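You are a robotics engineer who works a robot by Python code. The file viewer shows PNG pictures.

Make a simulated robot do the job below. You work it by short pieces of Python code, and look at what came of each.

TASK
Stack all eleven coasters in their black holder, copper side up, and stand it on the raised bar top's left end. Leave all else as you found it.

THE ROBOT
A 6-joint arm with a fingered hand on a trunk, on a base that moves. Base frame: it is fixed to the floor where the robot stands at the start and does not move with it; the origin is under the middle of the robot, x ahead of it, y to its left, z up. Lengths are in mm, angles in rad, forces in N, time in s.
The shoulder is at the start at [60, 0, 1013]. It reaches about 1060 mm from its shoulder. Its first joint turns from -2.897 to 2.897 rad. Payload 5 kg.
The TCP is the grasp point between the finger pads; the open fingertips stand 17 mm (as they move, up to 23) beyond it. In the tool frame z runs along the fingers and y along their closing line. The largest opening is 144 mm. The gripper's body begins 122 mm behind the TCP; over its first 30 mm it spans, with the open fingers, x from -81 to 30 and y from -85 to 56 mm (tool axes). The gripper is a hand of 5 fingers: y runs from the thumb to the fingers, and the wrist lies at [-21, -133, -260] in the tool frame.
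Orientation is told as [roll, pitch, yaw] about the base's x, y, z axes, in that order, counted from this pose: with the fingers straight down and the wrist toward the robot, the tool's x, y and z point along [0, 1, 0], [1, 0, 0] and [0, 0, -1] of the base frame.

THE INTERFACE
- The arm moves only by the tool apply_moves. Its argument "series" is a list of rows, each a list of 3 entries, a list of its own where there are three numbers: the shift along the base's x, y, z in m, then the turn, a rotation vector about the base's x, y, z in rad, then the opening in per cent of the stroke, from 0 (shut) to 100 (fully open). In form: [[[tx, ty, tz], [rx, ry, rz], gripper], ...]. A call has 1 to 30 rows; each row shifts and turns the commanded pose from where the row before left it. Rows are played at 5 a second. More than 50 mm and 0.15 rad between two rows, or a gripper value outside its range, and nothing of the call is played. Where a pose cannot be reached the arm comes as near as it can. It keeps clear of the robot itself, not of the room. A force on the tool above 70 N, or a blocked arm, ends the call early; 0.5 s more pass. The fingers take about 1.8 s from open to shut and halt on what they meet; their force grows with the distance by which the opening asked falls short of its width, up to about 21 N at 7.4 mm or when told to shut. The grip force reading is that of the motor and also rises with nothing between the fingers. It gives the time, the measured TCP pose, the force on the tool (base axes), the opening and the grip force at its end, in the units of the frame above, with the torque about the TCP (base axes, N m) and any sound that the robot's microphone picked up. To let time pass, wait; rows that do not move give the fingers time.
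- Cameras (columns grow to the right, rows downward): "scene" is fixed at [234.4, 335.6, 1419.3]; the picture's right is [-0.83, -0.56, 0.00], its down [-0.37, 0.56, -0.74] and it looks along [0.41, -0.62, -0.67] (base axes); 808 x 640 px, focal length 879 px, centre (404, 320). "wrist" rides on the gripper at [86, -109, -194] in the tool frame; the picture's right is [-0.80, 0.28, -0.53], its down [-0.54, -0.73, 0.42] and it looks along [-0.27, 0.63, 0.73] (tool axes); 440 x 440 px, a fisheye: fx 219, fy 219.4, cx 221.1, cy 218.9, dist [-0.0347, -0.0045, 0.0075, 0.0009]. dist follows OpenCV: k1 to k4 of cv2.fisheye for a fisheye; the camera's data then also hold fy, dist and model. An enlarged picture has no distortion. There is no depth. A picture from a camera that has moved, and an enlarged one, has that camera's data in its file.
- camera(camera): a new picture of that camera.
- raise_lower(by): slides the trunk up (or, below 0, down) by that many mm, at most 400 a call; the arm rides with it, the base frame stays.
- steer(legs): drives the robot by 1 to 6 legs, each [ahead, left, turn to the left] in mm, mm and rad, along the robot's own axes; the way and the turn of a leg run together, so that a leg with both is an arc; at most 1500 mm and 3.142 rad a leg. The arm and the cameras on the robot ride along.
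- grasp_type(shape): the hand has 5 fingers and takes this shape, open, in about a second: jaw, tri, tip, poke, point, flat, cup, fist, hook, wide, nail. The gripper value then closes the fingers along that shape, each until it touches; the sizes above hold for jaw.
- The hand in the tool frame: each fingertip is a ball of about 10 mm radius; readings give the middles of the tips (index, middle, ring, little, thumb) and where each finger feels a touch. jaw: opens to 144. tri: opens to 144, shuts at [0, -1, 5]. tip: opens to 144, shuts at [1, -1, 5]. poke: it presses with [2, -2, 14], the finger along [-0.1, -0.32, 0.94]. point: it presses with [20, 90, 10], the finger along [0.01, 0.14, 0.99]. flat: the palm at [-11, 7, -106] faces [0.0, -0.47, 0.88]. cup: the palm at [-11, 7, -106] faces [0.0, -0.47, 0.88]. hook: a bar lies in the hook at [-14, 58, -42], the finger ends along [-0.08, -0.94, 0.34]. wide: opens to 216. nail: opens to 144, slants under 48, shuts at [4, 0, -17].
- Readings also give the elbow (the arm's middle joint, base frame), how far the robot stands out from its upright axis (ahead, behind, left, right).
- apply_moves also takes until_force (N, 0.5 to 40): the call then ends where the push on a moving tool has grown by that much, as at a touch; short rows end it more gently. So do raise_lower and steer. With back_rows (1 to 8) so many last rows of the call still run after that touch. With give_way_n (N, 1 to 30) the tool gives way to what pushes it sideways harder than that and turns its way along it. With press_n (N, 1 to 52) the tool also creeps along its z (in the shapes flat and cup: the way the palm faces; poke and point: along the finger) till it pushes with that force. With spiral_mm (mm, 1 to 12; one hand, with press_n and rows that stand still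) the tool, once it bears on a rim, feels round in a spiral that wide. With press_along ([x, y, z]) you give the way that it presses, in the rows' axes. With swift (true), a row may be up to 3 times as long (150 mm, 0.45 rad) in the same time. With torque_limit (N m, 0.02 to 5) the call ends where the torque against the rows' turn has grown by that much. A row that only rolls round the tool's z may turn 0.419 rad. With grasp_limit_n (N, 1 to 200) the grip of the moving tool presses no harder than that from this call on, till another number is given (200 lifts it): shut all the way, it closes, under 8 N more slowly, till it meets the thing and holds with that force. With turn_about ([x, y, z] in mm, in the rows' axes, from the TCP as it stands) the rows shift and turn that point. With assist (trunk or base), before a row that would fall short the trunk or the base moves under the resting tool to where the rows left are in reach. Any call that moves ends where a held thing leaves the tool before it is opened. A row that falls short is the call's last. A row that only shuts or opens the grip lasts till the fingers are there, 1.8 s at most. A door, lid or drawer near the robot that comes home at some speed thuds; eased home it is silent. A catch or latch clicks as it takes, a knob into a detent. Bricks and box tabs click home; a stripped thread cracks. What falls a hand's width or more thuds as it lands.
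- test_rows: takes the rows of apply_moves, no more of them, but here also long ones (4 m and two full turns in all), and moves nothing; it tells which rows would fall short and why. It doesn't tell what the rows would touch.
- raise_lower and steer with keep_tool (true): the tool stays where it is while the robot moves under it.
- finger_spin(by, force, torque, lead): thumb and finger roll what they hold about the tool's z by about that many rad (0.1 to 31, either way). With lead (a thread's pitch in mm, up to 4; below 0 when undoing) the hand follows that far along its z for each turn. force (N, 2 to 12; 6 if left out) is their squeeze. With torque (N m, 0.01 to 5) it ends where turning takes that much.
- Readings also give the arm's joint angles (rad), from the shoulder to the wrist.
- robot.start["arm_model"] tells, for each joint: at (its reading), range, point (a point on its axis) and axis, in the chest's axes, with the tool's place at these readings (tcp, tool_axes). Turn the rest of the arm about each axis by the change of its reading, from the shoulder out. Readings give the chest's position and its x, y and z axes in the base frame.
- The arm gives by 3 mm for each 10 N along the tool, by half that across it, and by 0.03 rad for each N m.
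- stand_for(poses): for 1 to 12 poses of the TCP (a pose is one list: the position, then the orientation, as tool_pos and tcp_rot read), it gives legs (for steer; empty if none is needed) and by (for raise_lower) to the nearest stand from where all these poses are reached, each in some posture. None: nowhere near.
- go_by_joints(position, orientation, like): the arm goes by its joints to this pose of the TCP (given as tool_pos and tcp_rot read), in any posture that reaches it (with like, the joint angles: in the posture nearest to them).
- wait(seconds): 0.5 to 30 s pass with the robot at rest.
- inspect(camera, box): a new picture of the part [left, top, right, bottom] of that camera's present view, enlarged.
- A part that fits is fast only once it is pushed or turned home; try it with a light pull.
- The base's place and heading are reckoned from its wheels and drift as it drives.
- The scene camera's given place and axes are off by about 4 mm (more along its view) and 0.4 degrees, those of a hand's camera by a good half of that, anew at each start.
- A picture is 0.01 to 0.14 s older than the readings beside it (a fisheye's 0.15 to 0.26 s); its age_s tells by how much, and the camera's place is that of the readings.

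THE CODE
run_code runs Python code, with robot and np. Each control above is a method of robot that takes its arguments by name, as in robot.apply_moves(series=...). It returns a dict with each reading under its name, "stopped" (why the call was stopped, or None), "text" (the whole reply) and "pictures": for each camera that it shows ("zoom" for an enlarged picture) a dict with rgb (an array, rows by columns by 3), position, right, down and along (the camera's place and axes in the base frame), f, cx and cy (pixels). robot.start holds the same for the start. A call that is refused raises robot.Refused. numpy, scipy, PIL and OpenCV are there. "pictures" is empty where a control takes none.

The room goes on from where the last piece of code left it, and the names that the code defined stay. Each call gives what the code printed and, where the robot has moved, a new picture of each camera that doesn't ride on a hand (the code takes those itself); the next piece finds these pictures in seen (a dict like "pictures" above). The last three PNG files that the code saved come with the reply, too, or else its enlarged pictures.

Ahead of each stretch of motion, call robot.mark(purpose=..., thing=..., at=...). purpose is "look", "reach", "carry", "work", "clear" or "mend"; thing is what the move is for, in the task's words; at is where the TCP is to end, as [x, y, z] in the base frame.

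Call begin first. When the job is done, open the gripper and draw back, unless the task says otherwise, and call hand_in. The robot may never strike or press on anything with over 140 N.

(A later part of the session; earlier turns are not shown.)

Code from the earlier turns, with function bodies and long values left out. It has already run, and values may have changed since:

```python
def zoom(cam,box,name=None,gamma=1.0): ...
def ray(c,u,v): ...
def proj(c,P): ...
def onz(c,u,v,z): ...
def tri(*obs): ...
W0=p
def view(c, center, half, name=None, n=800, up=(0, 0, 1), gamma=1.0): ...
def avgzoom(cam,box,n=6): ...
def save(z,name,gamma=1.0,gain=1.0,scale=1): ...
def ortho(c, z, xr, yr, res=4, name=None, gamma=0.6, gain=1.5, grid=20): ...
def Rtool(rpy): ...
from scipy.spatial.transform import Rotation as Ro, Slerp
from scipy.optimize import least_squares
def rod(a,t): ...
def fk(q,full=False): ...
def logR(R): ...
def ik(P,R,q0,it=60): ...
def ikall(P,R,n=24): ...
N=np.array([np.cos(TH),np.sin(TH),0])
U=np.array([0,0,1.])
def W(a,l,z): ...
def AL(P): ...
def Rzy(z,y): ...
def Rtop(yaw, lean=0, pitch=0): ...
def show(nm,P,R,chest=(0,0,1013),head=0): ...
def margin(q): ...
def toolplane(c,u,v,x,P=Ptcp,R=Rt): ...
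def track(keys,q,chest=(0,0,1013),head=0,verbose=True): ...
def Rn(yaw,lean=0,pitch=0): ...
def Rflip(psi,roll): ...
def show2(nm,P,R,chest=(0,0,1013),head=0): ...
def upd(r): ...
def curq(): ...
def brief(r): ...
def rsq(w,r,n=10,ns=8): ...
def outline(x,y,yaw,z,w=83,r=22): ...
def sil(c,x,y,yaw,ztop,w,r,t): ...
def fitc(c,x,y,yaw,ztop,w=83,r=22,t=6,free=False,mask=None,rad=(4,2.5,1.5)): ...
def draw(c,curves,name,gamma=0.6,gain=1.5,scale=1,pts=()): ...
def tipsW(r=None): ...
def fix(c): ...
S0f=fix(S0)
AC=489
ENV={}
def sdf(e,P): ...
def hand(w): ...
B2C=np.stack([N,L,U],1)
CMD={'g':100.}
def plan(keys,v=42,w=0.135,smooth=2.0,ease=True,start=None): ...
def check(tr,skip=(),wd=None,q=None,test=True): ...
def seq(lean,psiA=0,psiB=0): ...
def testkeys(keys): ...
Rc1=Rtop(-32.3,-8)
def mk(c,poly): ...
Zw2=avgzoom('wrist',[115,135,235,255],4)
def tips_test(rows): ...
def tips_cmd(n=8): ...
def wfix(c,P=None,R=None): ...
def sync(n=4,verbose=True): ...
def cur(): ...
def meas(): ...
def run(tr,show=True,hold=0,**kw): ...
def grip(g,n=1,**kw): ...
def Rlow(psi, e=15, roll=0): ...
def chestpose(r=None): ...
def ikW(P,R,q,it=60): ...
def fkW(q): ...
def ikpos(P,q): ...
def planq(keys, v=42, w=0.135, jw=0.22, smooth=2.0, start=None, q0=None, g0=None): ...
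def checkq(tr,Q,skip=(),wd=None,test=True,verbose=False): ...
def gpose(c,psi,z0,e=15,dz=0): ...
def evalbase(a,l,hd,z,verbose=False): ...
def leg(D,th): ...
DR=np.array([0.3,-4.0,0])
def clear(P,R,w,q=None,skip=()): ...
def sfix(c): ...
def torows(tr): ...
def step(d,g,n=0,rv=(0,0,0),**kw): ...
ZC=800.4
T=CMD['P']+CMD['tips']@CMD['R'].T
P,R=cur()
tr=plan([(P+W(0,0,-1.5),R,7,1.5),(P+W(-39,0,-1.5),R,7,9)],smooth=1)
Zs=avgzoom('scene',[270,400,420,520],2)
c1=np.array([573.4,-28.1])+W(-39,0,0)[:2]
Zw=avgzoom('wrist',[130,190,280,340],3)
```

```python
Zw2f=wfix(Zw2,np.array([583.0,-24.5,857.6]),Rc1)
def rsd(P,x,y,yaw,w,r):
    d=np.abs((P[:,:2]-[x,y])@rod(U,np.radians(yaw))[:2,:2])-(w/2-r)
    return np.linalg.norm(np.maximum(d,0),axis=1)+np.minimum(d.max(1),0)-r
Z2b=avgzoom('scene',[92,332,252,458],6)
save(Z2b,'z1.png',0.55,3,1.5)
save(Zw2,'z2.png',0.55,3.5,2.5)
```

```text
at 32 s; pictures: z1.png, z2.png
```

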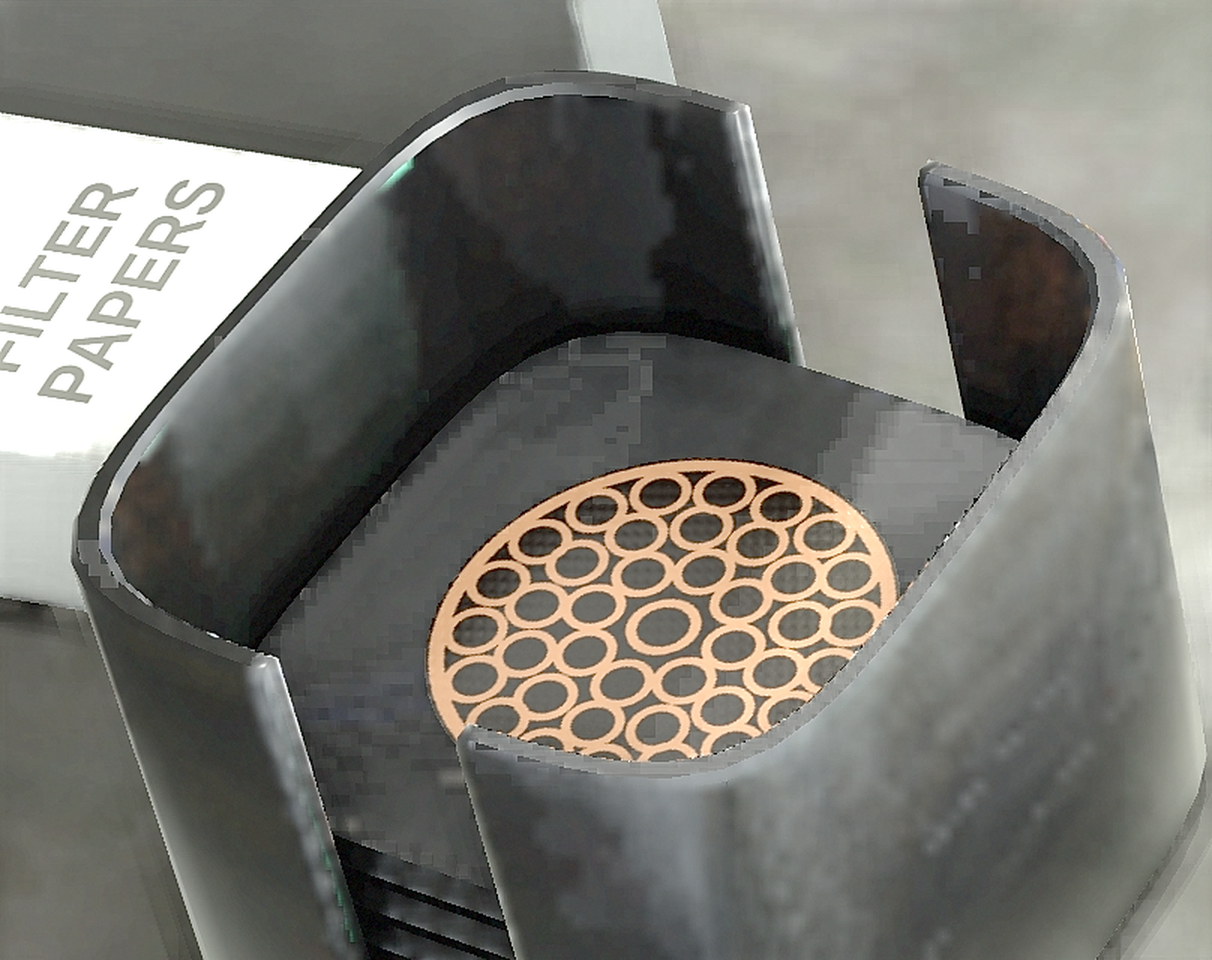

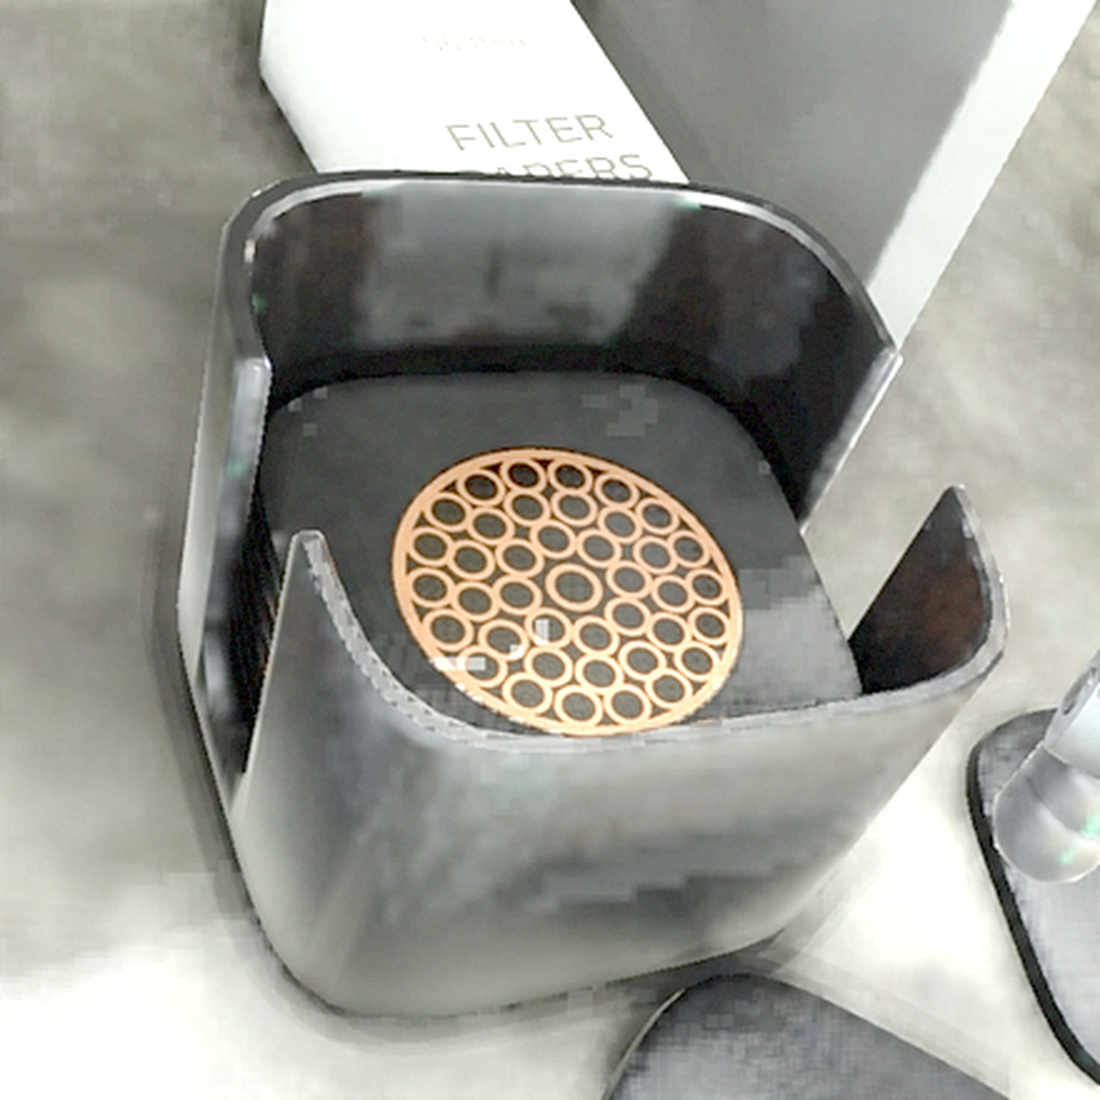

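```python
so=[(570,70),(660,80),(740,102),(505,77),(430,115),(360,170),(230,308),(100,468),(73,540),(100,595),(170,636),(250,665),(940,161),(1050,203),(1110,248),(1125,300),(1090,385),(1020,468),(900,615),(780,745),(680,777),(560,764),(470,742)]
si=[(560,96),(660,100),(420,150),(240,322),(125,490),(112,545),(160,608),(240,645),(930,180),(1040,220),(1095,280),(1075,360),(1010,455),(890,610),(770,730),(670,760),(560,748)]
wo=[(350,171),(520,174),(690,183),(790,215),(860,280),(900,350),(250,195),(222,250),(965,490),(1000,570),(1003,650),(950,693),(800,722),(560,754),(450,745),(370,690),(310,570)]
wi=[(360,193),(520,194),(690,207),(790,235),(870,330),(255,255),(955,510),(990,600),(960,665),(800,707),(560,737),(450,722),(375,655),(330,560)]
def bp(c,pts,sc,z): return np.array([onz(c,(u+0.5)/sc-0.5,(v+0.5)/sc-0.5,z) for u,v in pts])
def res(p,which=(1,1)):
    x,y,yaw,w_,r_,t,z=p;out=[]
    if which[0]: out+=[rsd(bp(fix(Z2b),so,1.5,z),x,y,yaw,w_,r_),rsd(bp(fix(Z2b),si,1.5,z),x,y,yaw,w_-2*t,r_-t)]
    if which[1]: out+=[rsd(bp(Zw2f,wo,2.5,z),x,y,yaw,w_,r_),rsd(bp(Zw2f,wi,2.5,z),x,y,yaw,w_-2*t,r_-t)]
    return np.concatenate(out)
s=least_squares(res,[679,14,11,93,27,2.5,882]);print(s.x,np.abs(s.fun).mean(),np.abs(s.fun).max())
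for wh in ((1,0),(0,1)):
    s2=least_squares(lambda p:res(np.r_[p,s.x[6]],wh),s.x[:6]);print(wh,s2.x,np.abs(s2.fun).mean())
print('copper',tri((fix(Z2b),663/1.5,628/1.5),(Zw2f,573/2.5,585/2.5)))
print(AL([*s.x[:2],s.x[6]]))
```

```text
[675.578  15.217  11.305  94.38   23.538   3.116 886.471] 0.576397210888779 1.9890421272920804
(1, 0) [675.096  15.448  11.554  94.064  23.334   2.924] 0.4449400054995797
(0, 1) [676.168  14.867  11.032  94.465  22.855   3.38 ] 0.42529218694565646
copper (array([678. ,  14.1, 847.6]), [0.8, 0.8])
[ 649.5 -186.4  886.5]
at 32 s; pictures: none, as the robot has not moved
```

```python
HOL=dict(c=np.array([677.0,14.3,0])+DR,yaw=11.3,rim=884.5,stack=845.5)
ENV['holder']=('rsq',tuple(AL([677,14.3,0])[:2]),-6,47.2,23.5,ZC,885)
ENV['handle']=('box',(470,-330,715),(495,-100,750))
def hd(psi): return rod(U,np.radians(psi))@N
def RB(psi,pitch=0): return Rflip(psi,180)@rod([1,0,0],-np.radians(pitch))   # palm up, fingers pointing pitch deg below level
def RA(psi,pitch=0): return Rflip(psi,0)@rod([1,0,0],np.radians(pitch))
print(RB(0,20)[:,2]@B2C,RA(0,20)[:,2]@B2C)
TIPM=np.array([0.9,-0.2,5.5])
def coaster_pts(C,Rc,w=82.5,r=22,t=6.5):
    p,_=rsq(w,r);return np.r_[np.c_[p,np.full(len(p),t/2)],np.c_[p,np.full(len(p),-t/2)]]@Rc.T+C
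def inspose(phi,off,dz=0,lat=0):
    h=np.array([np.cos(np.radians(HOL['yaw'])),np.sin(np.radians(HOL['yaw'])),0]);v=np.cross(U,h);f=np.radians(phi)
    u=np.cos(f)*h-np.sin(f)*U;w=np.sin(f)*h+np.cos(f)*U
    E=HOL['c']+(44.05-off)*h+lat*v+U*(HOL['stack']+dz)
    return E-41.25*u+3.25*w,np.stack([u,v,w],1)
def wallgap(C,Rc):
    X=coaster_pts(C,Rc);X=X[X[:,2]<HOL['rim']]
    return -rsd(X,*HOL['c'][:2],HOL['yaw'],88.1,20.4).max() if len(X) else 99
for phi in (30,40,45,50,55):
    print(phi,[round(wallgap(*inspose(phi,o)),1) for o in (4,6,8,10,12)])
def toolfor(C,Rc,G): 
    R=Rc@G[1].T;return C-R@G[0],R
c1=np.array([537.6,-40.0,ZC+3.25])
for psi,cy,sg in ((-38,-50.4,-1),(40,39.6,1)):
    print('=== psi',psi)
    u=hd(cy);v=np.cross(U,u);Pp=c1-27*u+sg*14*v;Rb=RB(psi);Pt=Pp-Rb@TIPM;print(AL(Pp))
    G=(Rb.T@(c1-Pt),Rb.T@np.stack([u,-v,-U],1))
    P,R=cur()
    Pi,Ri=toolfor(*inspose(52,9),G);Pi2,Ri2=toolfor(*inspose(45,20,60),G)
    ks=[dict(P=P+[0,0,14],R=R,v=15),dict(P=Pt-45*hd(0)+[0,0,32],R=Slerp([0,1],Ro.from_matrix([R,Rb]))(0.5).as_matrix(),g=22),dict(P=Pt-38*hd(0),R=Rb),dict(P=Pt,R=Rb,v=15)]
    tr,Q=planq(ks);checkq(tr,Q,test=False)
    Rm=Rlow(psi/2,25)
    ks=[dict(P=Pt+[0,0,15],R=Rb,v=15),dict(P=W(520,-200,930),R=Rm),dict(P=Pi2,R=Ri2),dict(P=Pi,R=Ri,v=15)]
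    tr2,Q2=planq(ks,start=tr[-1][:2],q0=Q[-1],g0=0);checkq(tr2,Q2,test=False,verbose=False,skip=['holder']);print(Q2[::4].round(2))
```

```text
[ 0.94  -0.    -0.342] [ 0.94   0.    -0.342]
30 [np.float64(0.7), np.float64(2.7), np.float64(2.8), np.float64(2.8), np.float64(2.8)]
40 [np.float64(-0.2), np.float64(1.8), np.float64(2.8), np.float64(2.8), np.float64(2.8)]
45 [np.float64(-0.6), np.float64(1.4), np.float64(2.6), np.float64(2.8), np.float64(2.8)]
50 [np.float64(-1.0), np.float64(1.0), np.float64(2.2), np.float64(2.7), np.float64(2.8)]
55 [np.float64(-1.3), np.float64(0.5), np.float64(1.6), np.float64(2.3), np.float64(2.8)]
=== psi -38
[ 473.4 -186.2  803.6]
  key 2 NOT REACHED [-0.34  0.48  2.33  1.92 -1.06 -3.  ]
  key 3 NOT REACHED [-0.28  0.52  2.24  1.89 -1.03 -3.  ]
rows 17 rot 1.47 max step 13 mm 0.128 rad q_end [-0.28  0.52  2.24  1.89 -1.03 -3.  ] margin -0.00 min|q6| 1.01
 clear {'counter': (3.6, 'ttip', 0), 'handle': (9.6, 'iDIP', 17), 'cloth': (30.2, 'iMCP', 0)}
  key 0 NOT REACHED [-0.28  0.48  2.25  1.92 -1.04 -3.  ]
  key 1 NOT REACHED [ 0.4  -0.03  2.55 -0.41 -0.78 -0.73]
rows 32 rot 2.90 max step 22 mm 0.135 rad q_end [ 0.07  0.37  2.13  1.07 -0.95 -0.4 ] margin -0.00 min|q6| 0.35
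 clear {'bar': (-2.0, 'iPIP', 30), 'counter': (10.7, 'itip', 3), 'handle': (14.9, 'rPIP', 0)}
[[-0.28  0.52  2.24  1.89 -1.03 -3.  ]
 [-0.16  0.25  2.36  1.65 -0.72 -3.  ]
 [ 0.06  0.03  2.48  0.82 -0.36 -2.44]
 [ 0.19 -0.03  2.51  0.06 -0.39 -1.59]
 [ 0.37 -0.03  2.54 -0.37 -0.74 -0.79]
 [ 0.27  0.08  2.49  0.16 -0.95 -0.61]
 [ 0.12  0.18  2.36  0.7  -1.05 -0.43]
 [ 0.05  0.28  2.19  1.08 -1.05 -0.34]
 [ 0.07  0.37  2.13  1.07 -0.95 -0.4 ]]
=== psi 40
[ 471.7 -204.5  803.6]
  key 1 NOT REACHED [ 0.4   0.48  2.57  0.23 -1.83 -1.79]
  key 2 NOT REACHED [ 0.79  0.36  2.57 -1.   -1.   -2.64]
  key 3 NOT REACHED [ 0.74  0.4   2.49 -1.01 -0.96 -2.58]
rows 23 rot 2.34 max step 20 mm 0.135 rad q_end [ 0.74  0.4   2.49 -1.01 -0.96 -2.58] margin 0.00 min|q6| 0.96
 clear {'counter': (3.6, 'ttip', 0), 'handle': (11.8, 'iDIP', 23), 'cloth': (30.2, 'iMCP', 0)}
rows 34 rot 3.70 max step 15 mm 0.135 rad q_end [ 0.26  0.31  2.21  0.55 -0.82  0.01] margin 0.07 min|q6| 0.82
 clear {'bar': (2.9, 'iPIP', 32), 'counter': (5.6, 'itip', 1), 'handle': (20.1, 'iDIP', 0)}
[[ 0.74  0.4   2.49 -1.01 -0.96 -2.58]
 [ 0.73  0.3   2.46 -1.21 -0.96 -2.1 ]
 [ 0.74  0.24  2.36 -1.39 -1.12 -1.28]
 [ 0.75  0.24  2.25 -1.37 -1.32 -0.59]
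 [ 0.75  0.26  2.22 -1.16 -1.44 -0.1 ]
 [ 0.67  0.26  2.33 -0.69 -1.41  0.02]
 [ 0.5   0.23  2.4  -0.16 -1.27  0.11]
 [ 0.29  0.2   2.34  0.41 -1.02  0.09]
 [ 0.25  0.28  2.23  0.56 -0.86  0.02]]
at 32 s; pictures: none, as the robot has not moved
```

```python
def hand(w):
    s_=np.clip((140-w)/134,0,1)
    it=np.array([0.5,w/2+9,6]);tt=np.array([0,-w/2-11,4.2])
    s=[('itip',it,9.8),('iDIP',it*[1,1,0]+[2,-6+16*s_,-13],10.5),('iPIP',[5,64-30*s_,-44],11.5),('iMCP',[12,47,-108],14),('iprox',[9,55-14*s_,-76],11.5),
       ('ttip',tt,11.5),('tIP',tt*[1,1,0]+[2,8-25*s_,-21],14),('tMCP',[5,-58+14*s_,-64],17),('tmeta',[8,-48+7*s_,-100],24),('tbase',[10,-36,-133],22),
       ('mPIP',[-13,42,-50],12),('mDIP',[-13,12,-46],11),('rPIP',[-38,34,-55],12),('rDIP',[-37,6,-54],11),('lPIP',[-60,26,-68],11),('lDIP',[-55,4,-66],10),
       ('cam',[86,-109,-198],20),('wrist',[-21,-90,-200],42),('wrist2',[-21,-133,-260],48)]
    for x in (10,-14,-38,-62):
        s.append(('knuck',[x,42,-112],17));s.append(('palm',[x*0.95-1,5,-132],21));s.append(('palm',[x*0.8-4,-35,-155],24))
    return [a[0] for a in s],np.array([a[1] for a in s],float),np.array([a[2] for a in s],float)
print('handle',[AL(tri((S0f,*a),(W0,*b))[0]) for a,b in (((386,467),(156,190)),((331,610),(87,165)))])
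psi,cy,sg=-38,-50.4,-1
u=hd(cy);v=np.cross(U,u);Pp=c1-27*u+sg*14*v;Rb=RB(psi);Pt=Pp-Rb@TIPM
cp,cR=chestpose();print([q.round(2) for q in ikall(cR.T@(Pt-cp),cR.T@Rb)])
G=(Rb.T@(c1-Pt),Rb.T@np.stack([u,-v,-U],1))
P,R=cur()
Pi,Ri=toolfor(*inspose(52,9),G);Pi2,Ri2=toolfor(*inspose(45,25,50),G)
print([q.round(2) for q in ikall(cR.T@(Pi-cp),cR.T@Ri)])
ks=[dict(P=P+[0,0,22],R=R,v=15),dict(P=Pt-40*hd(0)+[0,0,30],R=Rb,g=22,seed=[-0.3,0.3,2.2,-1.2,0.8,-0.8]),dict(P=Pt-36*hd(0),R=Rb,v=20)]
tr,Q=planq(ks);checkq(tr,Q,verbose=True)
tr1,Q1=planq([dict(P=Pt,R=Rb,v=15)],start=tr[-1][:2],q0=Q[-1],g0=22);checkq(tr1,Q1,test=False)
ks=[dict(P=Pt+[0,0,40],R=Rb,v=20),dict(P=Pi2-30*N,R=Ri2,seed=[0.1,0.2,2.3,1,-1,-0.4]),dict(P=Pi2,R=Ri2),dict(P=Pi,R=Ri,v=15)]
tr2,Q2=planq(ks,start=tr1[-1][:2],q0=Q1[-1],g0=0);checkq(tr2,Q2,test=False,verbose=True)
```

```text
handle [array([ 540.6, -374.6,  644.3]), array([ 533. , -168.5,  663.2])]
[array([-0.28,  0.51,  2.25, -1.8 ,  1.03, -0.76]), array([-0.28,  0.51,  2.25,  1.89, -1.03,  2.93])]
[array([ 0.07,  0.37,  2.13, -2.57,  0.95,  2.24]), array([ 0.07,  0.37,  2.13,  1.07, -0.95, -0.4 ])]
  key 1 NOT REACHED [-0.34  0.38  2.36 -1.73  1.06 -0.8 ]
    0 [ 507.3 -190.   816.6] [-0.14  0.52  2.42  1.18 -1.43 -1.15] z [ 0.61 -0.75 -0.26] y [ 0.77  0.64 -0.02]
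    1 [ 507.2 -190.   820.1] [-0.14  0.51  2.43  1.18 -1.42 -1.16] z [ 0.61 -0.75 -0.26] y [ 0.77  0.64 -0.02]
    2 [ 507.1 -190.   830.2] [-0.13  0.47  2.44  1.16 -1.39 -1.19] z [ 0.61 -0.74 -0.27] y [ 0.77  0.64 -0.01]
    3 [ 505.5 -189.7  837.4] [-0.1   0.39  2.47  1.07 -1.29 -1.19] z [ 0.63 -0.71 -0.32] y [ 0.75  0.67 -0.  ]
    4 [ 501.1 -188.6  838.1] [-0.04  0.3   2.52  0.88 -1.14 -1.17] z [ 0.65 -0.64 -0.41] y [0.7  0.71 0.01]
    5 [ 495.7 -187.3  838. ] [ 0.04  0.21  2.55  0.68 -0.96 -1.14] z [ 0.66 -0.57 -0.49] y [0.66 0.75 0.01]
    6 [ 489.8 -186.   837.8] [ 0.11  0.14  2.56  0.46 -0.78 -1.11] z [ 0.65 -0.51 -0.56] y [ 0.6   0.8  -0.01]
    7 [ 483.6 -185.1  837. ] [ 0.16  0.09  2.55  0.25 -0.6  -1.08] z [ 0.64 -0.46 -0.61] y [ 0.55  0.83 -0.06]
    8 [ 477.3 -184.3  836.1] [ 0.19  0.05  2.53  0.04 -0.43 -1.05] z [ 0.62 -0.44 -0.65] y [ 0.48  0.87 -0.13]
    9 [ 471.5 -184.   835.4] [ 0.2   0.03  2.49 -0.16 -0.26 -1.02] z [ 0.59 -0.45 -0.67] y [ 0.41  0.88 -0.22]
    10 [ 466.  -184.1  834.9] [ 0.18  0.03  2.45 -0.35 -0.1  -1.  ] z [ 0.57 -0.47 -0.67] y [ 0.33  0.88 -0.33]
    11 [ 461.3 -184.2  834.5] [ 0.14  0.03  2.41 -0.52  0.04 -0.97] z [ 0.56 -0.5  -0.66] y [ 0.26  0.86 -0.44]
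    12 [ 457.2 -184.2  834.2] [ 0.1   0.05  2.38 -0.67  0.17 -0.95] z [ 0.56 -0.54 -0.63] y [ 0.19  0.82 -0.54]
    13 [ 453.3 -184.2  834. ] [ 0.05  0.07  2.35 -0.81  0.29 -0.93] z [ 0.57 -0.58 -0.59] y [ 0.13  0.77 -0.63]
    14 [ 449.5 -184.2  833.7] [-0.01  0.1   2.33 -0.95  0.41 -0.91] z [ 0.58 -0.62 -0.53] y [ 0.07  0.69 -0.72]
    15 [ 446.1 -184.1  833.6] [-0.07  0.13  2.32 -1.08  0.52 -0.89] z [ 0.6  -0.65 -0.47] y [ 0.03  0.6  -0.8 ]
    16 [ 442.9 -183.9  833.4] [-0.12  0.16  2.31 -1.21  0.62 -0.88] z [ 0.63 -0.67 -0.39] y [-0.    0.5  -0.86]
    17 [ 439.7 -183.8  833.3] [-0.18  0.21  2.31 -1.33  0.72 -0.86] z [ 0.66 -0.68 -0.31] y [-0.02  0.39 -0.92]
    18 [ 436.5 -183.6  833.2] [-0.23  0.25  2.32 -1.45  0.83 -0.84] z [ 0.7  -0.68 -0.22] y [-0.03  0.28 -0.96]
    19 [ 433.5 -183.4  833.1] [-0.28  0.3   2.33 -1.57  0.92 -0.82] z [ 0.73 -0.67 -0.13] y [-0.03  0.16 -0.99]
    20 [ 431.2 -182.9  831.5] [-0.32  0.36  2.34 -1.68  1.01 -0.8 ] z [ 0.77 -0.64 -0.05] y [-0.01  0.06 -1.  ]
    21 [ 431.4 -182.1  821.8] [-0.34  0.41  2.35 -1.75  1.05 -0.77] z [ 0.79 -0.62 -0.  ] y [-0.    0.01 -1.  ]
    22 [ 433.  -182.1  808.2] [-0.34  0.46  2.34 -1.78  1.05 -0.72] z [ 0.79 -0.62  0.  ] y [ 0. -0. -1.]
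    23 [ 433.6 -182.1  803.4] [-0.34  0.47  2.33 -1.79  1.05 -0.71] z [ 0.79 -0.62  0.  ] y [-0. -0. -1.]
rows 23 rot 2.23 max step 14 mm 0.135 rad q_end [-0.34  0.47  2.33 -1.79  1.05 -0.71] margin 0.00 min|q6| 0.04
 clear {'counter': (3.8, 'ttip', 0), 'cloth': (30.2, 'iMCP', 0), 'handle': (32.4, 'itip', 23)}
 test: would fall short: row 6, 12, 14, 15, 16 (row 6: joint 3 at its end (1 is at the shoulder); short by 5.0 mm and 0.052 rad; another posture of the arm reaches the last pose; with assist the robot looks for a place from which the rows are in reach)
rows 5 rot 0.00 max step 12 mm 0.000 rad q_end [-0.28  0.51  2.25 -1.8   1.03 -0.76] margin 0.23 min|q6| 1.03
 clear {'counter': (4.3, 'itip', 5), 'handle': (13.9, 'iDIP', 5)}
    0 [ 469.6 -182.1  803.4] [-0.28  0.51  2.25 -1.8   1.03 -0.76] z [ 0.79 -0.62  0.  ] y [-0. -0. -1.]
    1 [ 469.6 -182.1  808.2] [-0.28  0.5   2.25 -1.79  1.03 -0.77] z [ 0.79 -0.62  0.  ] y [ 0. -0. -1.]
    2 [ 469.7 -182.   823. ] [-0.28  0.46  2.26 -1.77  1.04 -0.82] z [ 0.79 -0.62  0.  ] y [ 0. -0. -1.]
    3 [ 470.5 -182.2  838.4] [-0.27  0.41  2.26 -1.72  1.02 -0.86] z [ 0.78 -0.63 -0.01] y [ 0.    0.02 -1.  ]
    4 [ 473.2 -182.4  846.5] [-0.25  0.36  2.24 -1.64  0.97 -0.86] z [ 0.75 -0.66 -0.06] y [ 0.01  0.11 -0.99]
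    5 [ 477.1 -182.1  850. ] [-0.22  0.32  2.22 -1.55  0.9  -0.84] z [ 0.71 -0.69 -0.13] y [ 0.03  0.22 -0.98]
    6 [ 481.1 -181.7  853.4] [-0.18  0.29  2.21 -1.45  0.83 -0.82] z [ 0.67 -0.71 -0.21] y [ 0.05  0.32 -0.94]
    7 [ 485.2 -181.4  857.1] [-0.14  0.25  2.19 -1.35  0.75 -0.8 ] z [ 0.63 -0.72 -0.28] y [ 0.09  0.43 -0.9 ]
    8 [ 489.2 -181.1  860.6] [-0.11  0.22  2.19 -1.26  0.68 -0.78] z [ 0.59 -0.72 -0.35] y [ 0.13  0.52 -0.84]
    9 [ 493.3 -180.7  864.2] [-0.07  0.19  2.18 -1.16  0.6  -0.76] z [ 0.56 -0.71 -0.42] y [ 0.18  0.6  -0.78]
    10 [ 497.7 -180.3  868. ] [-0.02  0.16  2.18 -1.06  0.53 -0.74] z [ 0.52 -0.69 -0.49] y [ 0.24  0.68 -0.7 ]
    11 [ 502.  -179.9  871.8] [ 0.02  0.13  2.18 -0.96  0.45 -0.72] z [ 0.5  -0.67 -0.56] y [ 0.3   0.73 -0.61]
    12 [ 506.6 -179.5  875.8] [ 0.06  0.11  2.19 -0.85  0.37 -0.69] z [ 0.47 -0.63 -0.62] y [ 0.36  0.78 -0.51]
    13 [ 511.  -179.1  879.8] [ 0.1   0.09  2.2  -0.75  0.29 -0.67] z [ 0.46 -0.59 -0.67] y [ 0.43  0.8  -0.41]
    14 [ 515.6 -178.7  883.8] [ 0.13  0.07  2.22 -0.64  0.2  -0.65] z [ 0.45 -0.54 -0.71] y [ 0.49  0.81 -0.31]
    15 [ 520.7 -178.2  888.2] [ 0.17  0.06  2.23 -0.52  0.11 -0.62] z [ 0.44 -0.49 -0.75] y [ 0.55  0.81 -0.2 ]
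    16 [ 525.6 -177.8  892.6] [ 0.19  0.04  2.25 -0.41  0.03 -0.6 ] z [ 0.44 -0.44 -0.78] y [ 0.61  0.78 -0.1 ]
    17 [ 531.  -177.3  897.3] [ 0.22  0.04  2.28 -0.29 -0.07 -0.57] z [ 0.45 -0.39 -0.8 ] y [0.67 0.74 0.01]
    18 [ 536.4 -176.8  902.1] [ 0.23  0.03  2.3  -0.16 -0.17 -0.54] z [ 0.46 -0.34 -0.82] y [0.72 0.69 0.12]
    19 [ 542.  -176.3  907.1] [ 0.24  0.03  2.33 -0.03 -0.27 -0.52] z [ 0.48 -0.3  -0.82] y [0.75 0.62 0.21]
    20 [ 548.3 -175.8  912.6] [ 0.24  0.03  2.35  0.11 -0.38 -0.48] z [ 0.5  -0.26 -0.82] y [0.79 0.53 0.31]
    21 [ 554.7 -175.3  918.2] [ 0.22  0.04  2.37  0.26 -0.49 -0.45] z [ 0.53 -0.23 -0.81] y [0.8  0.44 0.4 ]
    22 [ 561.9 -174.9  924.5] [ 0.2   0.06  2.38  0.42 -0.61 -0.42] z [ 0.56 -0.21 -0.8 ] y [0.81 0.34 0.48]
    23 [ 569.2 -174.5  931. ] [ 0.16  0.09  2.38  0.59 -0.74 -0.38] z [ 0.59 -0.21 -0.78] y [0.8  0.23 0.55]
    24 [ 576.9 -174.2  937.7] [ 0.11  0.12  2.37  0.76 -0.88 -0.34] z [ 0.62 -0.22 -0.75] y [0.78 0.12 0.61]
    25 [ 585.7 -174.1  945. ] [ 0.06  0.17  2.35  0.95 -1.02 -0.3 ] z [ 0.65 -0.25 -0.72] y [0.74 0.01 0.67]
    26 [ 602.  -174.2  948.5] [ 0.03  0.23  2.29  1.06 -1.1  -0.29] z [ 0.66 -0.28 -0.7 ] y [ 0.71 -0.06  0.7 ]
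    27 [ 620.4 -174.5  943.6] [ 0.04  0.28  2.22  1.08 -1.09 -0.3 ] z [ 0.65 -0.28 -0.7 ] y [ 0.72 -0.08  0.69]
    28 [ 630.3 -175.2  931.4] [ 0.05  0.31  2.19  1.07 -1.04 -0.33] z [ 0.63 -0.28 -0.73] y [ 0.74 -0.08  0.67]
    29 [ 636.9 -175.9  918.8] [ 0.06  0.34  2.16  1.07 -1.   -0.36] z [ 0.6  -0.28 -0.75] y [ 0.76 -0.08  0.64]
    30 [ 641.9 -176.4  909. ] [ 0.07  0.36  2.13  1.07 -0.96 -0.39] z [ 0.58 -0.28 -0.76] y [ 0.78 -0.08  0.62]
    31 [ 643.6 -176.6  905.8] [ 0.07  0.37  2.13  1.07 -0.95 -0.4 ] z [ 0.58 -0.28 -0.77] y [ 0.78 -0.08  0.62]
rows 31 rot 3.08 max step 19 mm 0.135 rad q_end [ 0.07  0.37  2.13  1.07 -0.95 -0.4 ] margin 0.18 min|q6| 0.03
 clear {'holder': (-2.3, 'ttip', 31), 'counter': (4.3, 'itip', 0), 'handle': (15.5, 'rPIP', 0), 'bar': (19.4, 'mPIP', 30)}
at 32 s; pictures: scene
```

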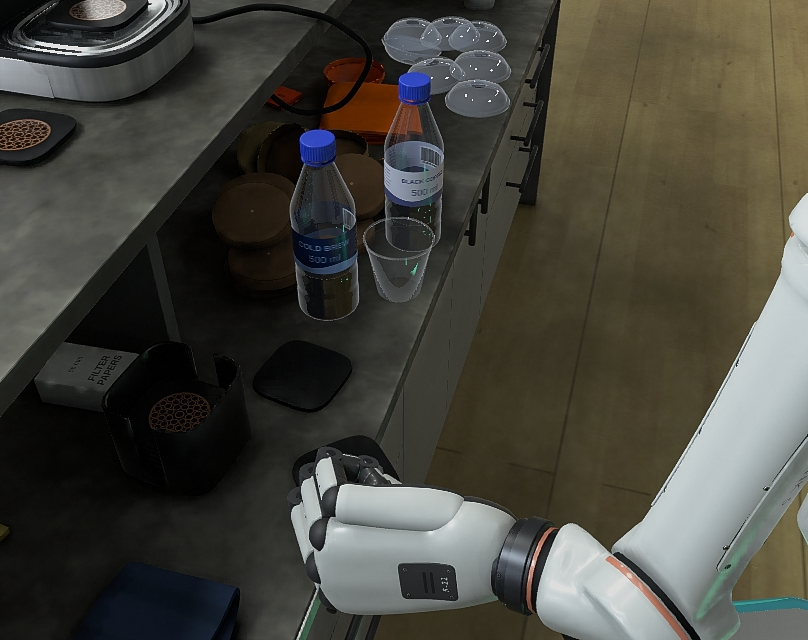

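```python
from scipy.interpolate import PchipInterpolator
def planq(keys,v=42,w=0.135,jw=0.22,smooth=2.0,start=None,q0=None,g0=None):
    P0_,R0_=start or cur();q,_=ikW(P0_,R0_,curq() if q0 is None else q0);g=CMD['g'] if g0 is None else g0
    Qs=[np.r_[q,g]];cost=[0.];Pa,Ra=P0_,R0_;Pp,Rp=P0_,R0_
    for ki,k in enumerate(keys):
        P=np.array(k['P'],float);R=k['R'];g1=k.get('g',g);rv=logR(R@Ra.T);vv=k.get('v',v);ww=k.get('w',w)
        via=k.get('via',[]);pf=PchipInterpolator([0]+[a for a,b in via]+[1],np.array([Pa]+[b for a,b in via]+[P]))
        n=int(max(np.linalg.norm(P-Pa)/8,np.linalg.norm(rv)/0.03,30*len(via)))+1;qa=q.copy();ok_=True
        if 'seed' in k:
            qb,ok=ikW(P,R,np.array(k['seed'],float),100);ok_&=ok;n=max(n,int(np.abs(qb-qa).max()/0.04))
        for s in np.arange(1,n+1)/n:
            if 'seed' in k:
                qq=q.copy();qq[3:]=qa[3:]+(qb[3:]-qa[3:])*s;qn,ok=ikpos(pf(s),qq)
            else: qn,ok=ikW(pf(s),Ro.from_rotvec(rv*s).as_matrix()@Ra,q,30)
            ok_&=ok;pp,rr=fkW(qn)
            cost.append(cost[-1]+max(np.linalg.norm(pp-Pp)/vv,np.linalg.norm(logR(rr@Rp.T))/ww,np.abs(qn-q).max()/jw,abs(g1-g)/n/12,1e-6))
            q=qn;Pp,Rp=pp,rr;Qs.append(np.r_[q,g+(g1-g)*s])
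        if not ok_: print('  key',ki,'NOT REACHED',q.round(2))
        Pa,Ra,g=P,R,g1
    sub=20;Qs=np.array(Qs);t=np.linspace(0,cost[-1],max(2,int(np.ceil(cost[-1]*sub))+1))
    X=np.stack([np.interp(t,cost,Qs[:,j]) for j in range(7)],1);m=max(1,int(smooth*sub))
    X=np.r_[np.repeat(X[:1],m-1,0),X,np.repeat(X[-1:],m-1,0)]
    X=np.stack([np.convolve(X[:,j],np.ones(m)/m,'valid') for j in range(7)],1)
    nr=int(np.ceil((len(X)-1)/sub));X=X[np.round(np.linspace(0,len(X)-1,nr+1)).astype(int)]
    tr=[fkW(x[:6])+(float(x[6]),) for x in X]
    tr[0]=(P0_,R0_,tr[0][2])
    if ok_: tr[-1]=(Pa,Ra,float(g))
    return tr,X[:,:6]
def envc(name,C,yaw,z0): ENV[name]=('rsq',tuple(AL(np.array(C)-DR)[:2]),yaw-17.3,41.3,22,z0,z0+6.5)
envc('c1',c1,-33.1,ZC);envc('c2',np.array([648.5,-114,0])+DR,7.5,ZC)
P,R=cur()
ks=[dict(P=P+W(4,0,20),R=R,v=15),dict(P=Pt-36*hd(0)+[0,0,22],R=Rb,g=22,seed=[-0.3,0.3,2.2,-1.2,0.8,-0.8],via=[(0.35,W(518,-195,845)),(0.7,W(470,-188,842))]),dict(P=Pt-32*hd(0),R=Rb,v=20)]
tr,Q=planq(ks);checkq(tr,Q,verbose=False);print(Q[::3].round(2))
```

```text
rows 22 rot 2.23 max step 11 mm 0.135 rad q_end [-0.33  0.48  2.32 -1.79  1.05 -0.71] margin 0.07 min|q6| 0.05
 clear {'c1': (-3.4, 'itip', 17), 'counter': (3.8, 'ttip', 0), 'handle': (29.6, 'itip', 22), 'cloth': (30.2, 'iMCP', 0)}
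 test: every row is in reach
[[-0.14  0.52  2.42  1.18 -1.43 -1.15]
 [-0.08  0.39  2.46  1.03 -1.27 -1.19]
 [ 0.15  0.18  2.49  0.39 -0.73 -1.1 ]
 [ 0.22  0.09  2.39 -0.25 -0.2  -1.  ]
 [ 0.1   0.08  2.32 -0.75  0.22 -0.93]
 [-0.08  0.16  2.29 -1.16  0.57 -0.87]
 [-0.25  0.3   2.31 -1.53  0.87 -0.81]
 [-0.33  0.46  2.33 -1.78  1.05 -0.73]]
at 32 s; pictures: scene
```

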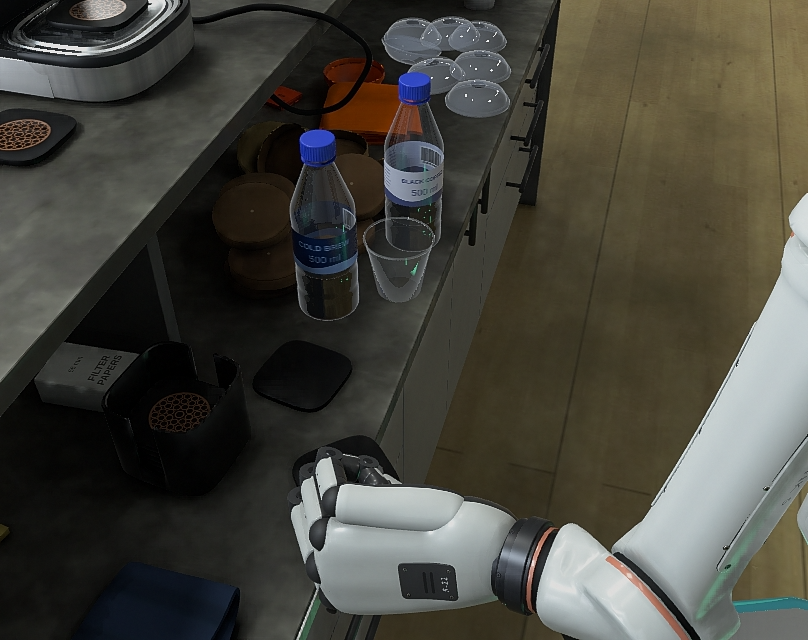

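```python
ks=[dict(P=P+W(1,0,22),R=R,v=15),dict(P=Pt-44*hd(0)+[0,0,28],R=Rb,g=22,seed=[-0.3,0.3,2.2,-1.2,0.8,-0.8],via=[(0.35,W(516,-195,850)),(0.7,W(458,-186,852))]),dict(P=Pt-36*hd(0),R=Rb,v=20)]
tr,Q=planq(ks);checkq(tr[3:],Q[3:],test=False);print(robot.test_rows(series=torows(tr))['text'][:60])
mn=min(clear(a,b,c*1.44)['c1'][0] for a,b,c in tr[3:]);print(mn)
if mn>6:
    robot.mark(purpose='reach',thing='overhanging black-side-up coaster',at=Pt.round().tolist())
    r=run(tr,hold=2);sync(2)
    Zs=avgzoom('scene',[270,410,460,560],3)
    f=fitc(sfix(Zs),*c1[:2],-33,806.9,82,22,6.5);print(f,AL([*f[0][:2],0]))
    T=CMD['P']+CMD['tips']@CMD['R'].T
    draw(sfix(Zs),[sil(sfix(Zs),*f[0][:3],806.9,82,22,6.5)[0]],'z1.png',0.6,1.6,1,[(T[0],9.5),(T[4],11)])
    Zw=avgzoom('wrist',[120,170,290,340],3)
    draw(wfix(Zw),[sil(wfix(Zw),*f[0][:3],806.9,82,22,6.5)[0]],'z2.png',0.55,1.6,2,[(T[0],9.5),(T[4],11)])
```

```text
rows 20 rot 2.15 max step 14 mm 0.135 rad q_end [-0.34  0.47  2.33 -1.79  1.05 -0.71] margin 0.06 min|q6| 0.05
 clear {'c1': (10.0, 'itip', 14), 'counter': (25.7, 'ttip', 0), 'handle': (32.4, 'itip', 20)}
every row is in reach
fingertips at the last pose, as now be
10.0
  stopped None
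  clock 37.6
  tool_pos [469.7, -43.5, 802.8]
  tcp_rot [2.108, 1.569, -1.392]
  contact_force [0.2, 0.2, 0.0]
  ft_torque [-0.01, 0.03, 0.0]
  width 31.2
  finger_force 0.1
  fingertips [[0.8, 24.8, 4.7], [-11.6, -4.9, -67.0], [-35.8, -9.3, -78.8], [-52.5, -12.0, -86.7], [-0.3, -27.2, 3.8]]
  joint angles [-0.342, 0.469, 0.0, 2.334, -1.787, 1.056, -0.714]
  chest position [-10.5, -282.4, 1013.9]
  mean force [0.3, 0.17, -0.37]
  joints allow a turn about the tool's z of [0.524, -1.92]
  AL [ 435.5 -181.2  802.8]
  meas-cmd [ 1.6  1.4 -0.6] [-0.002 -0.     0.003]
sync: cmd [468.2 -44.6 803.6] was off by [0.  0.3 0.1] reading [469.7, -43.5, 802.8] tips [[1.1, 25.0, 5.1], [-0.1, -27.0, 4.1]]
(array([537.043, -40.783, -28.783,  82.   ,  22.   ]), 0.3595847572737872, 69) [ 500.6 -198.6    0. ]
at 38 s; pictures: scene, z1.png, z2.png
```

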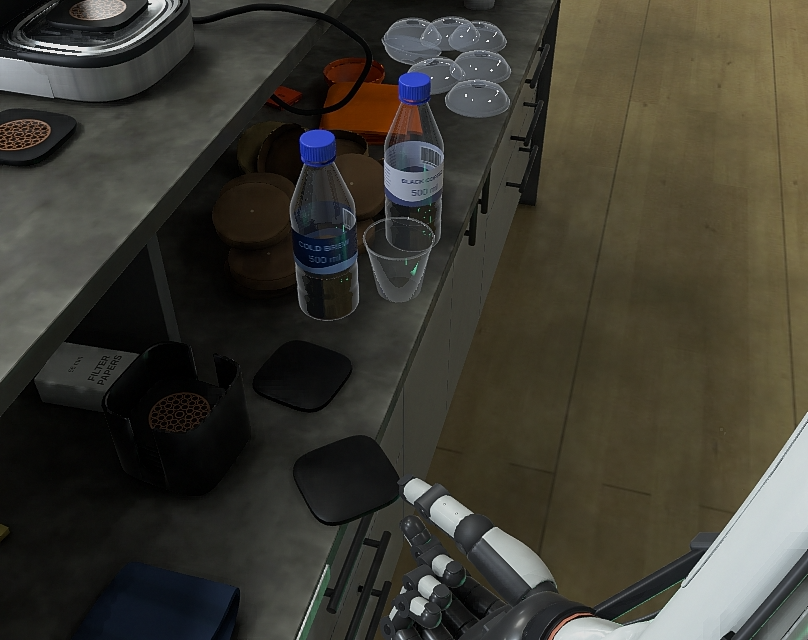

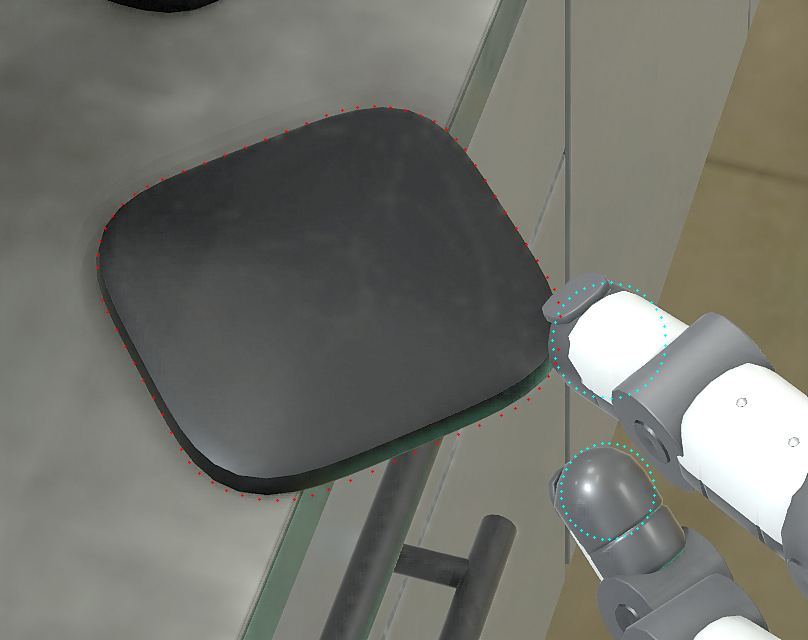

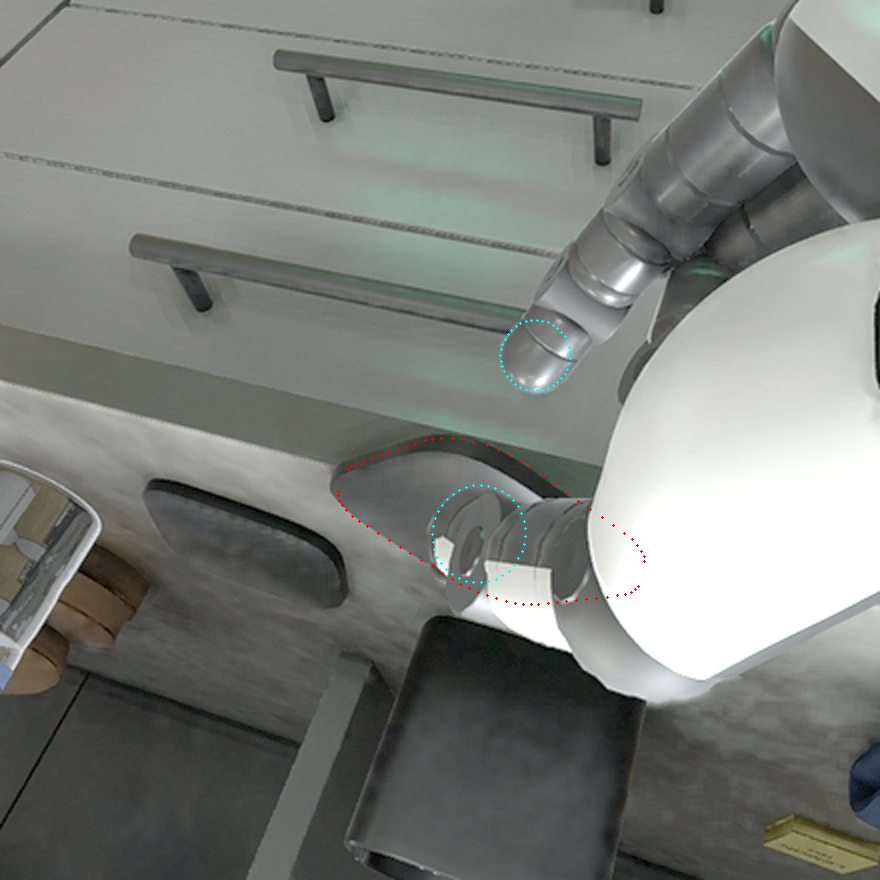

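```python
c1=np.array([537.3,-41.3,ZC+3.25]);cy=-29-17.3
u=hd(cy);v=np.cross(U,u);Pp=c1-26*u-12*v;Pt=Pp-Rb@TIPM+[0,0,0.8];print(AL(Pp))
tr=plan([(Pt,Rb,22,14)],smooth=1.5)
r=run(tr,show=False);print(r['contact_force'],r['stopped'],r.get('touch'))
r=step([0,0,0],0,3,grasp_limit_n=14);brief(r);sync(2)
Zs=avgzoom('scene',[270,410,460,560],3)
T=CMD['P']+CMD['tips']@CMD['R'].T
draw(sfix(Zs),[sil(sfix(Zs),*c1[:2],-29,806.9,82,22,6.5)[0]],'z1.png',0.6,1.6,1,[(T[0],9.5),(T[4],11)])
Zw=avgzoom('wrist',[140,190,290,340],3)
draw(wfix(Zw),[sil(wfix(Zw),*c1[:2],-29,806.9,82,22,6.5)[0]],'z2.png',0.55,1.6,2,[(T[0],9.5),(T[4],11)])
```

```text
[ 474.1 -188.7  803.6]
[-0.1, 0.6, -0.2] None None
  stopped None
  clock 41.4
  tool_pos [505.2, -35.6, 803.2]
  tcp_rot [0.765, 1.569, -2.733]
  contact_force [0.9, -0.5, 0.7]
  ft_torque [0.0, -0.06, -0.01]
  width 3.4
  finger_force 14.0
  fingertips [[1.7, 10.4, 4.6], [-11.5, -3.7, -81.5], [-35.0, -8.3, -92.3], [-52.3, -7.9, -98.4], [-0.4, -11.5, 4.1]]
  joint angles [-0.276, 0.504, 0.0, 2.255, -1.806, 1.03, -0.759]
  chest position [-10.4, -282.4, 1013.9]
  mean force [-0.09, -0.27, 0.33]
  touch [[1.9, 4.2, 5.2], None, None, None, [-0.6, -1.8, 4.0]]
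  joints allow a turn about the tool's z of [0.873, -1.745]
  AL [ 471.8 -184.2  803.2]
sync: cmd [503.8 -36.4 804.4] was off by [-0.1  0.   0.1] reading [505.2, -35.6, 803.2] tips [[1.9, 10.9, 5.2], [0.2, -11.1, 4.0]]
at 41 s; pictures: scene, z1.png, z2.png
```

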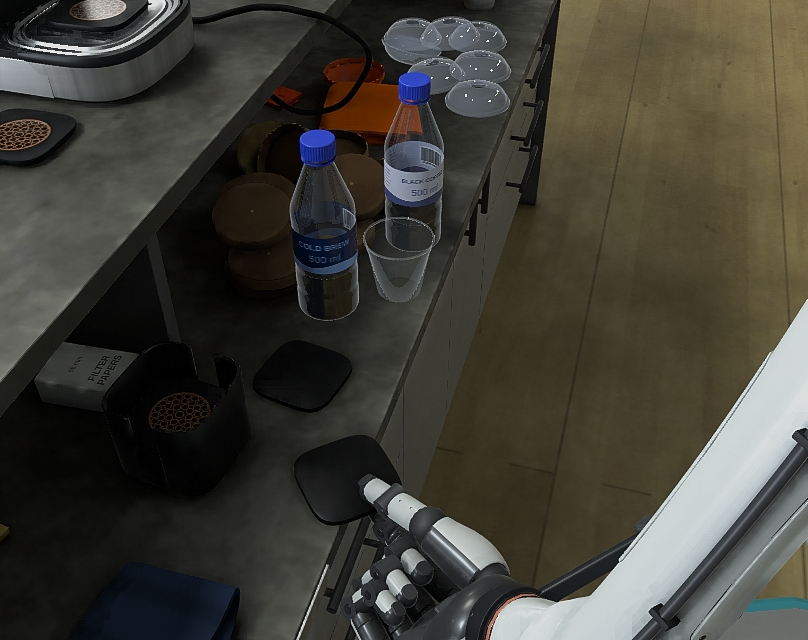

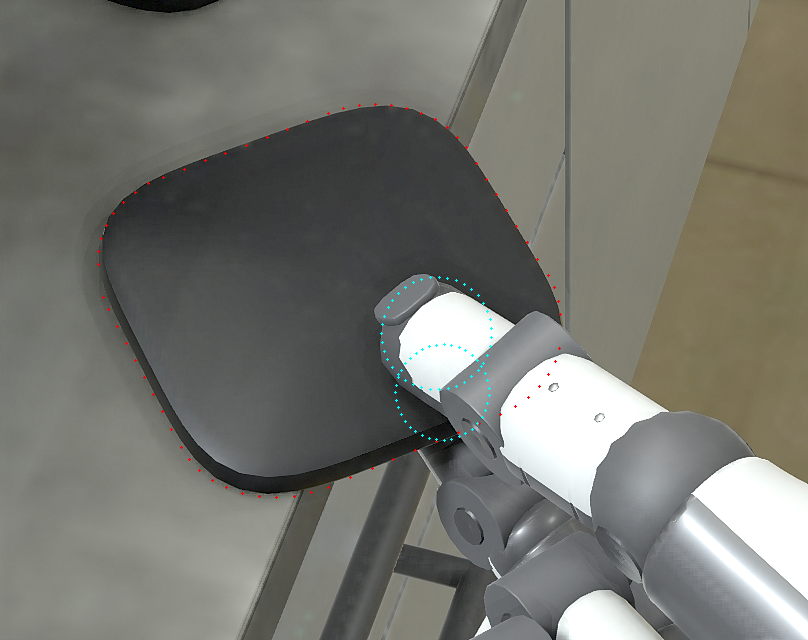

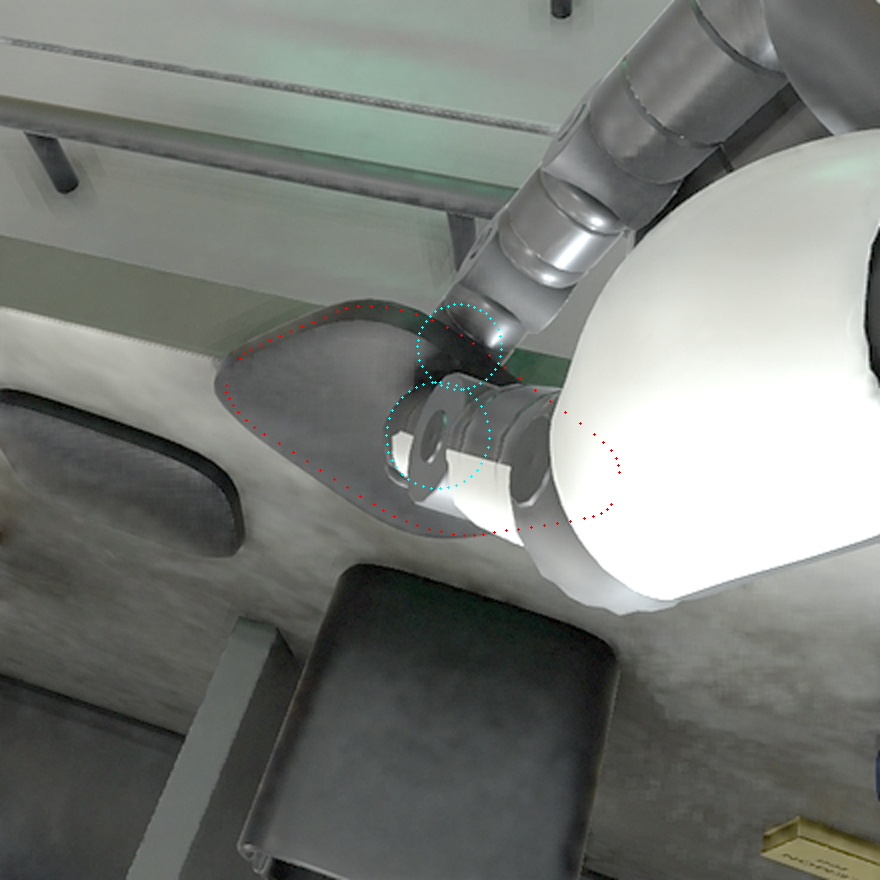

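```python
ENV.pop('c1',None)
P,R=cur();G=(R.T@(c1-P),R.T@np.stack([u,-v,-U],1));print(G)
def heldclear(tr,G,skip=()):
    worst={}
    for i,(P,R,g) in enumerate(tr):
        X=(coaster_pts(P+R@G[0],R@G[1])-DR)@B2C
        for k,e in ENV.items():
            if k in skip: continue
            d=float(sdf(e,X).min())
            if k not in worst or d<worst[k][0]:worst[k]=(round(d,1),i)
    print(' held',{k:d for k,d in sorted(worst.items(),key=lambda a:a[1][0]) if d[0]<40})
Pi2,Ri2=toolfor(*inspose(50,16,52),G)
robot.mark(purpose='carry',thing='coaster, turned copper side up, into the holder',at=toolfor(*inspose(52,9),G)[0].round().tolist())
tr,Q=planq([dict(P=P+W(0,0,10),R=R,v=6),dict(P=P+W(8,0,45),R=R,v=18)],smooth=1)
checkq(tr,Q,wd=5);heldclear(tr,G)
tr2,Q2=planq([dict(P=Pi2,R=Ri2,seed=[0.1,0.2,2.3,1,-1,-0.4],via=[(0.3,W(505,-185,905)),(0.65,W(555,-180,955))])],start=tr[-1][:2],q0=Q[-1]);checkq(tr2,Q2,wd=5,test=False);heldclear(tr2,G)
r=run(tr,hold=1)
Zs=avgzoom('scene',[250,370,440,520],3)
P,R=cur()
draw(sfix(Zs),[coaster_pts(P+R@G[0],R@G[1])],'z1.png',0.6,1.6,1)
```

```text
(array([-7.258,  0.7  , 33.069]), array([[ 0.144,  0.99 ,  0.   ],
       [-0.   , -0.   ,  1.   ],
       [ 0.99 , -0.144,  0.   ]]))
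rows 5 rot 0.00 max step 16 mm 0.000 rad q_end [-0.26  0.4   2.25 -1.73  1.03 -0.91] margin 0.31 min|q6| 1.03
 clear {'counter': (3.7, 'itip', 0), 'handle': (15.7, 'rPIP', 0)}
 test: every row is in reach
 held {'counter': (0.0, 0)}
rows 24 rot 2.92 max step 16 mm 0.135 rad q_end [ 0.1   0.23  2.18  0.97 -0.87 -0.37] margin 0.27 min|q6| 0.00
 clear {'bar': (18.8, 'iDIP', 24), 'counter': (21.4, 'rPIP', 0)}
 held {'holder': (3.3, 19)}
  stopped None
  clock 43.0
  tool_pos [510.8, -33.1, 848.1]
  tcp_rot [0.64, 1.569, -2.86]
  contact_force [0.2, -0.3, -0.2]
  ft_torque [0.02, 0.08, 0.02]
  width 4.0
  finger_force 13.6
  fingertips [[1.7, 10.4, 4.6], [-12.0, -3.6, -83.5], [-36.2, -5.5, -93.1], [-52.9, -6.5, -99.7], [-1.6, -11.2, 4.0]]
  joint angles [-0.264, 0.393, 0.0, 2.251, -1.723, 1.033, -0.913]
  chest position [-10.4, -282.4, 1013.9]
  touch [[1.2, 3.9, 5.0], None, None, None, [-0.3, -2.2, 4.3]]
  joints allow a turn about the tool's z of [0.873, -1.745]
  AL [ 477.8 -183.5  848.1]
  meas-cmd [-0.6  0.9 -1.2] [-0.     0.002  0.003]
at 43 s; pictures: scene, z1.png
```

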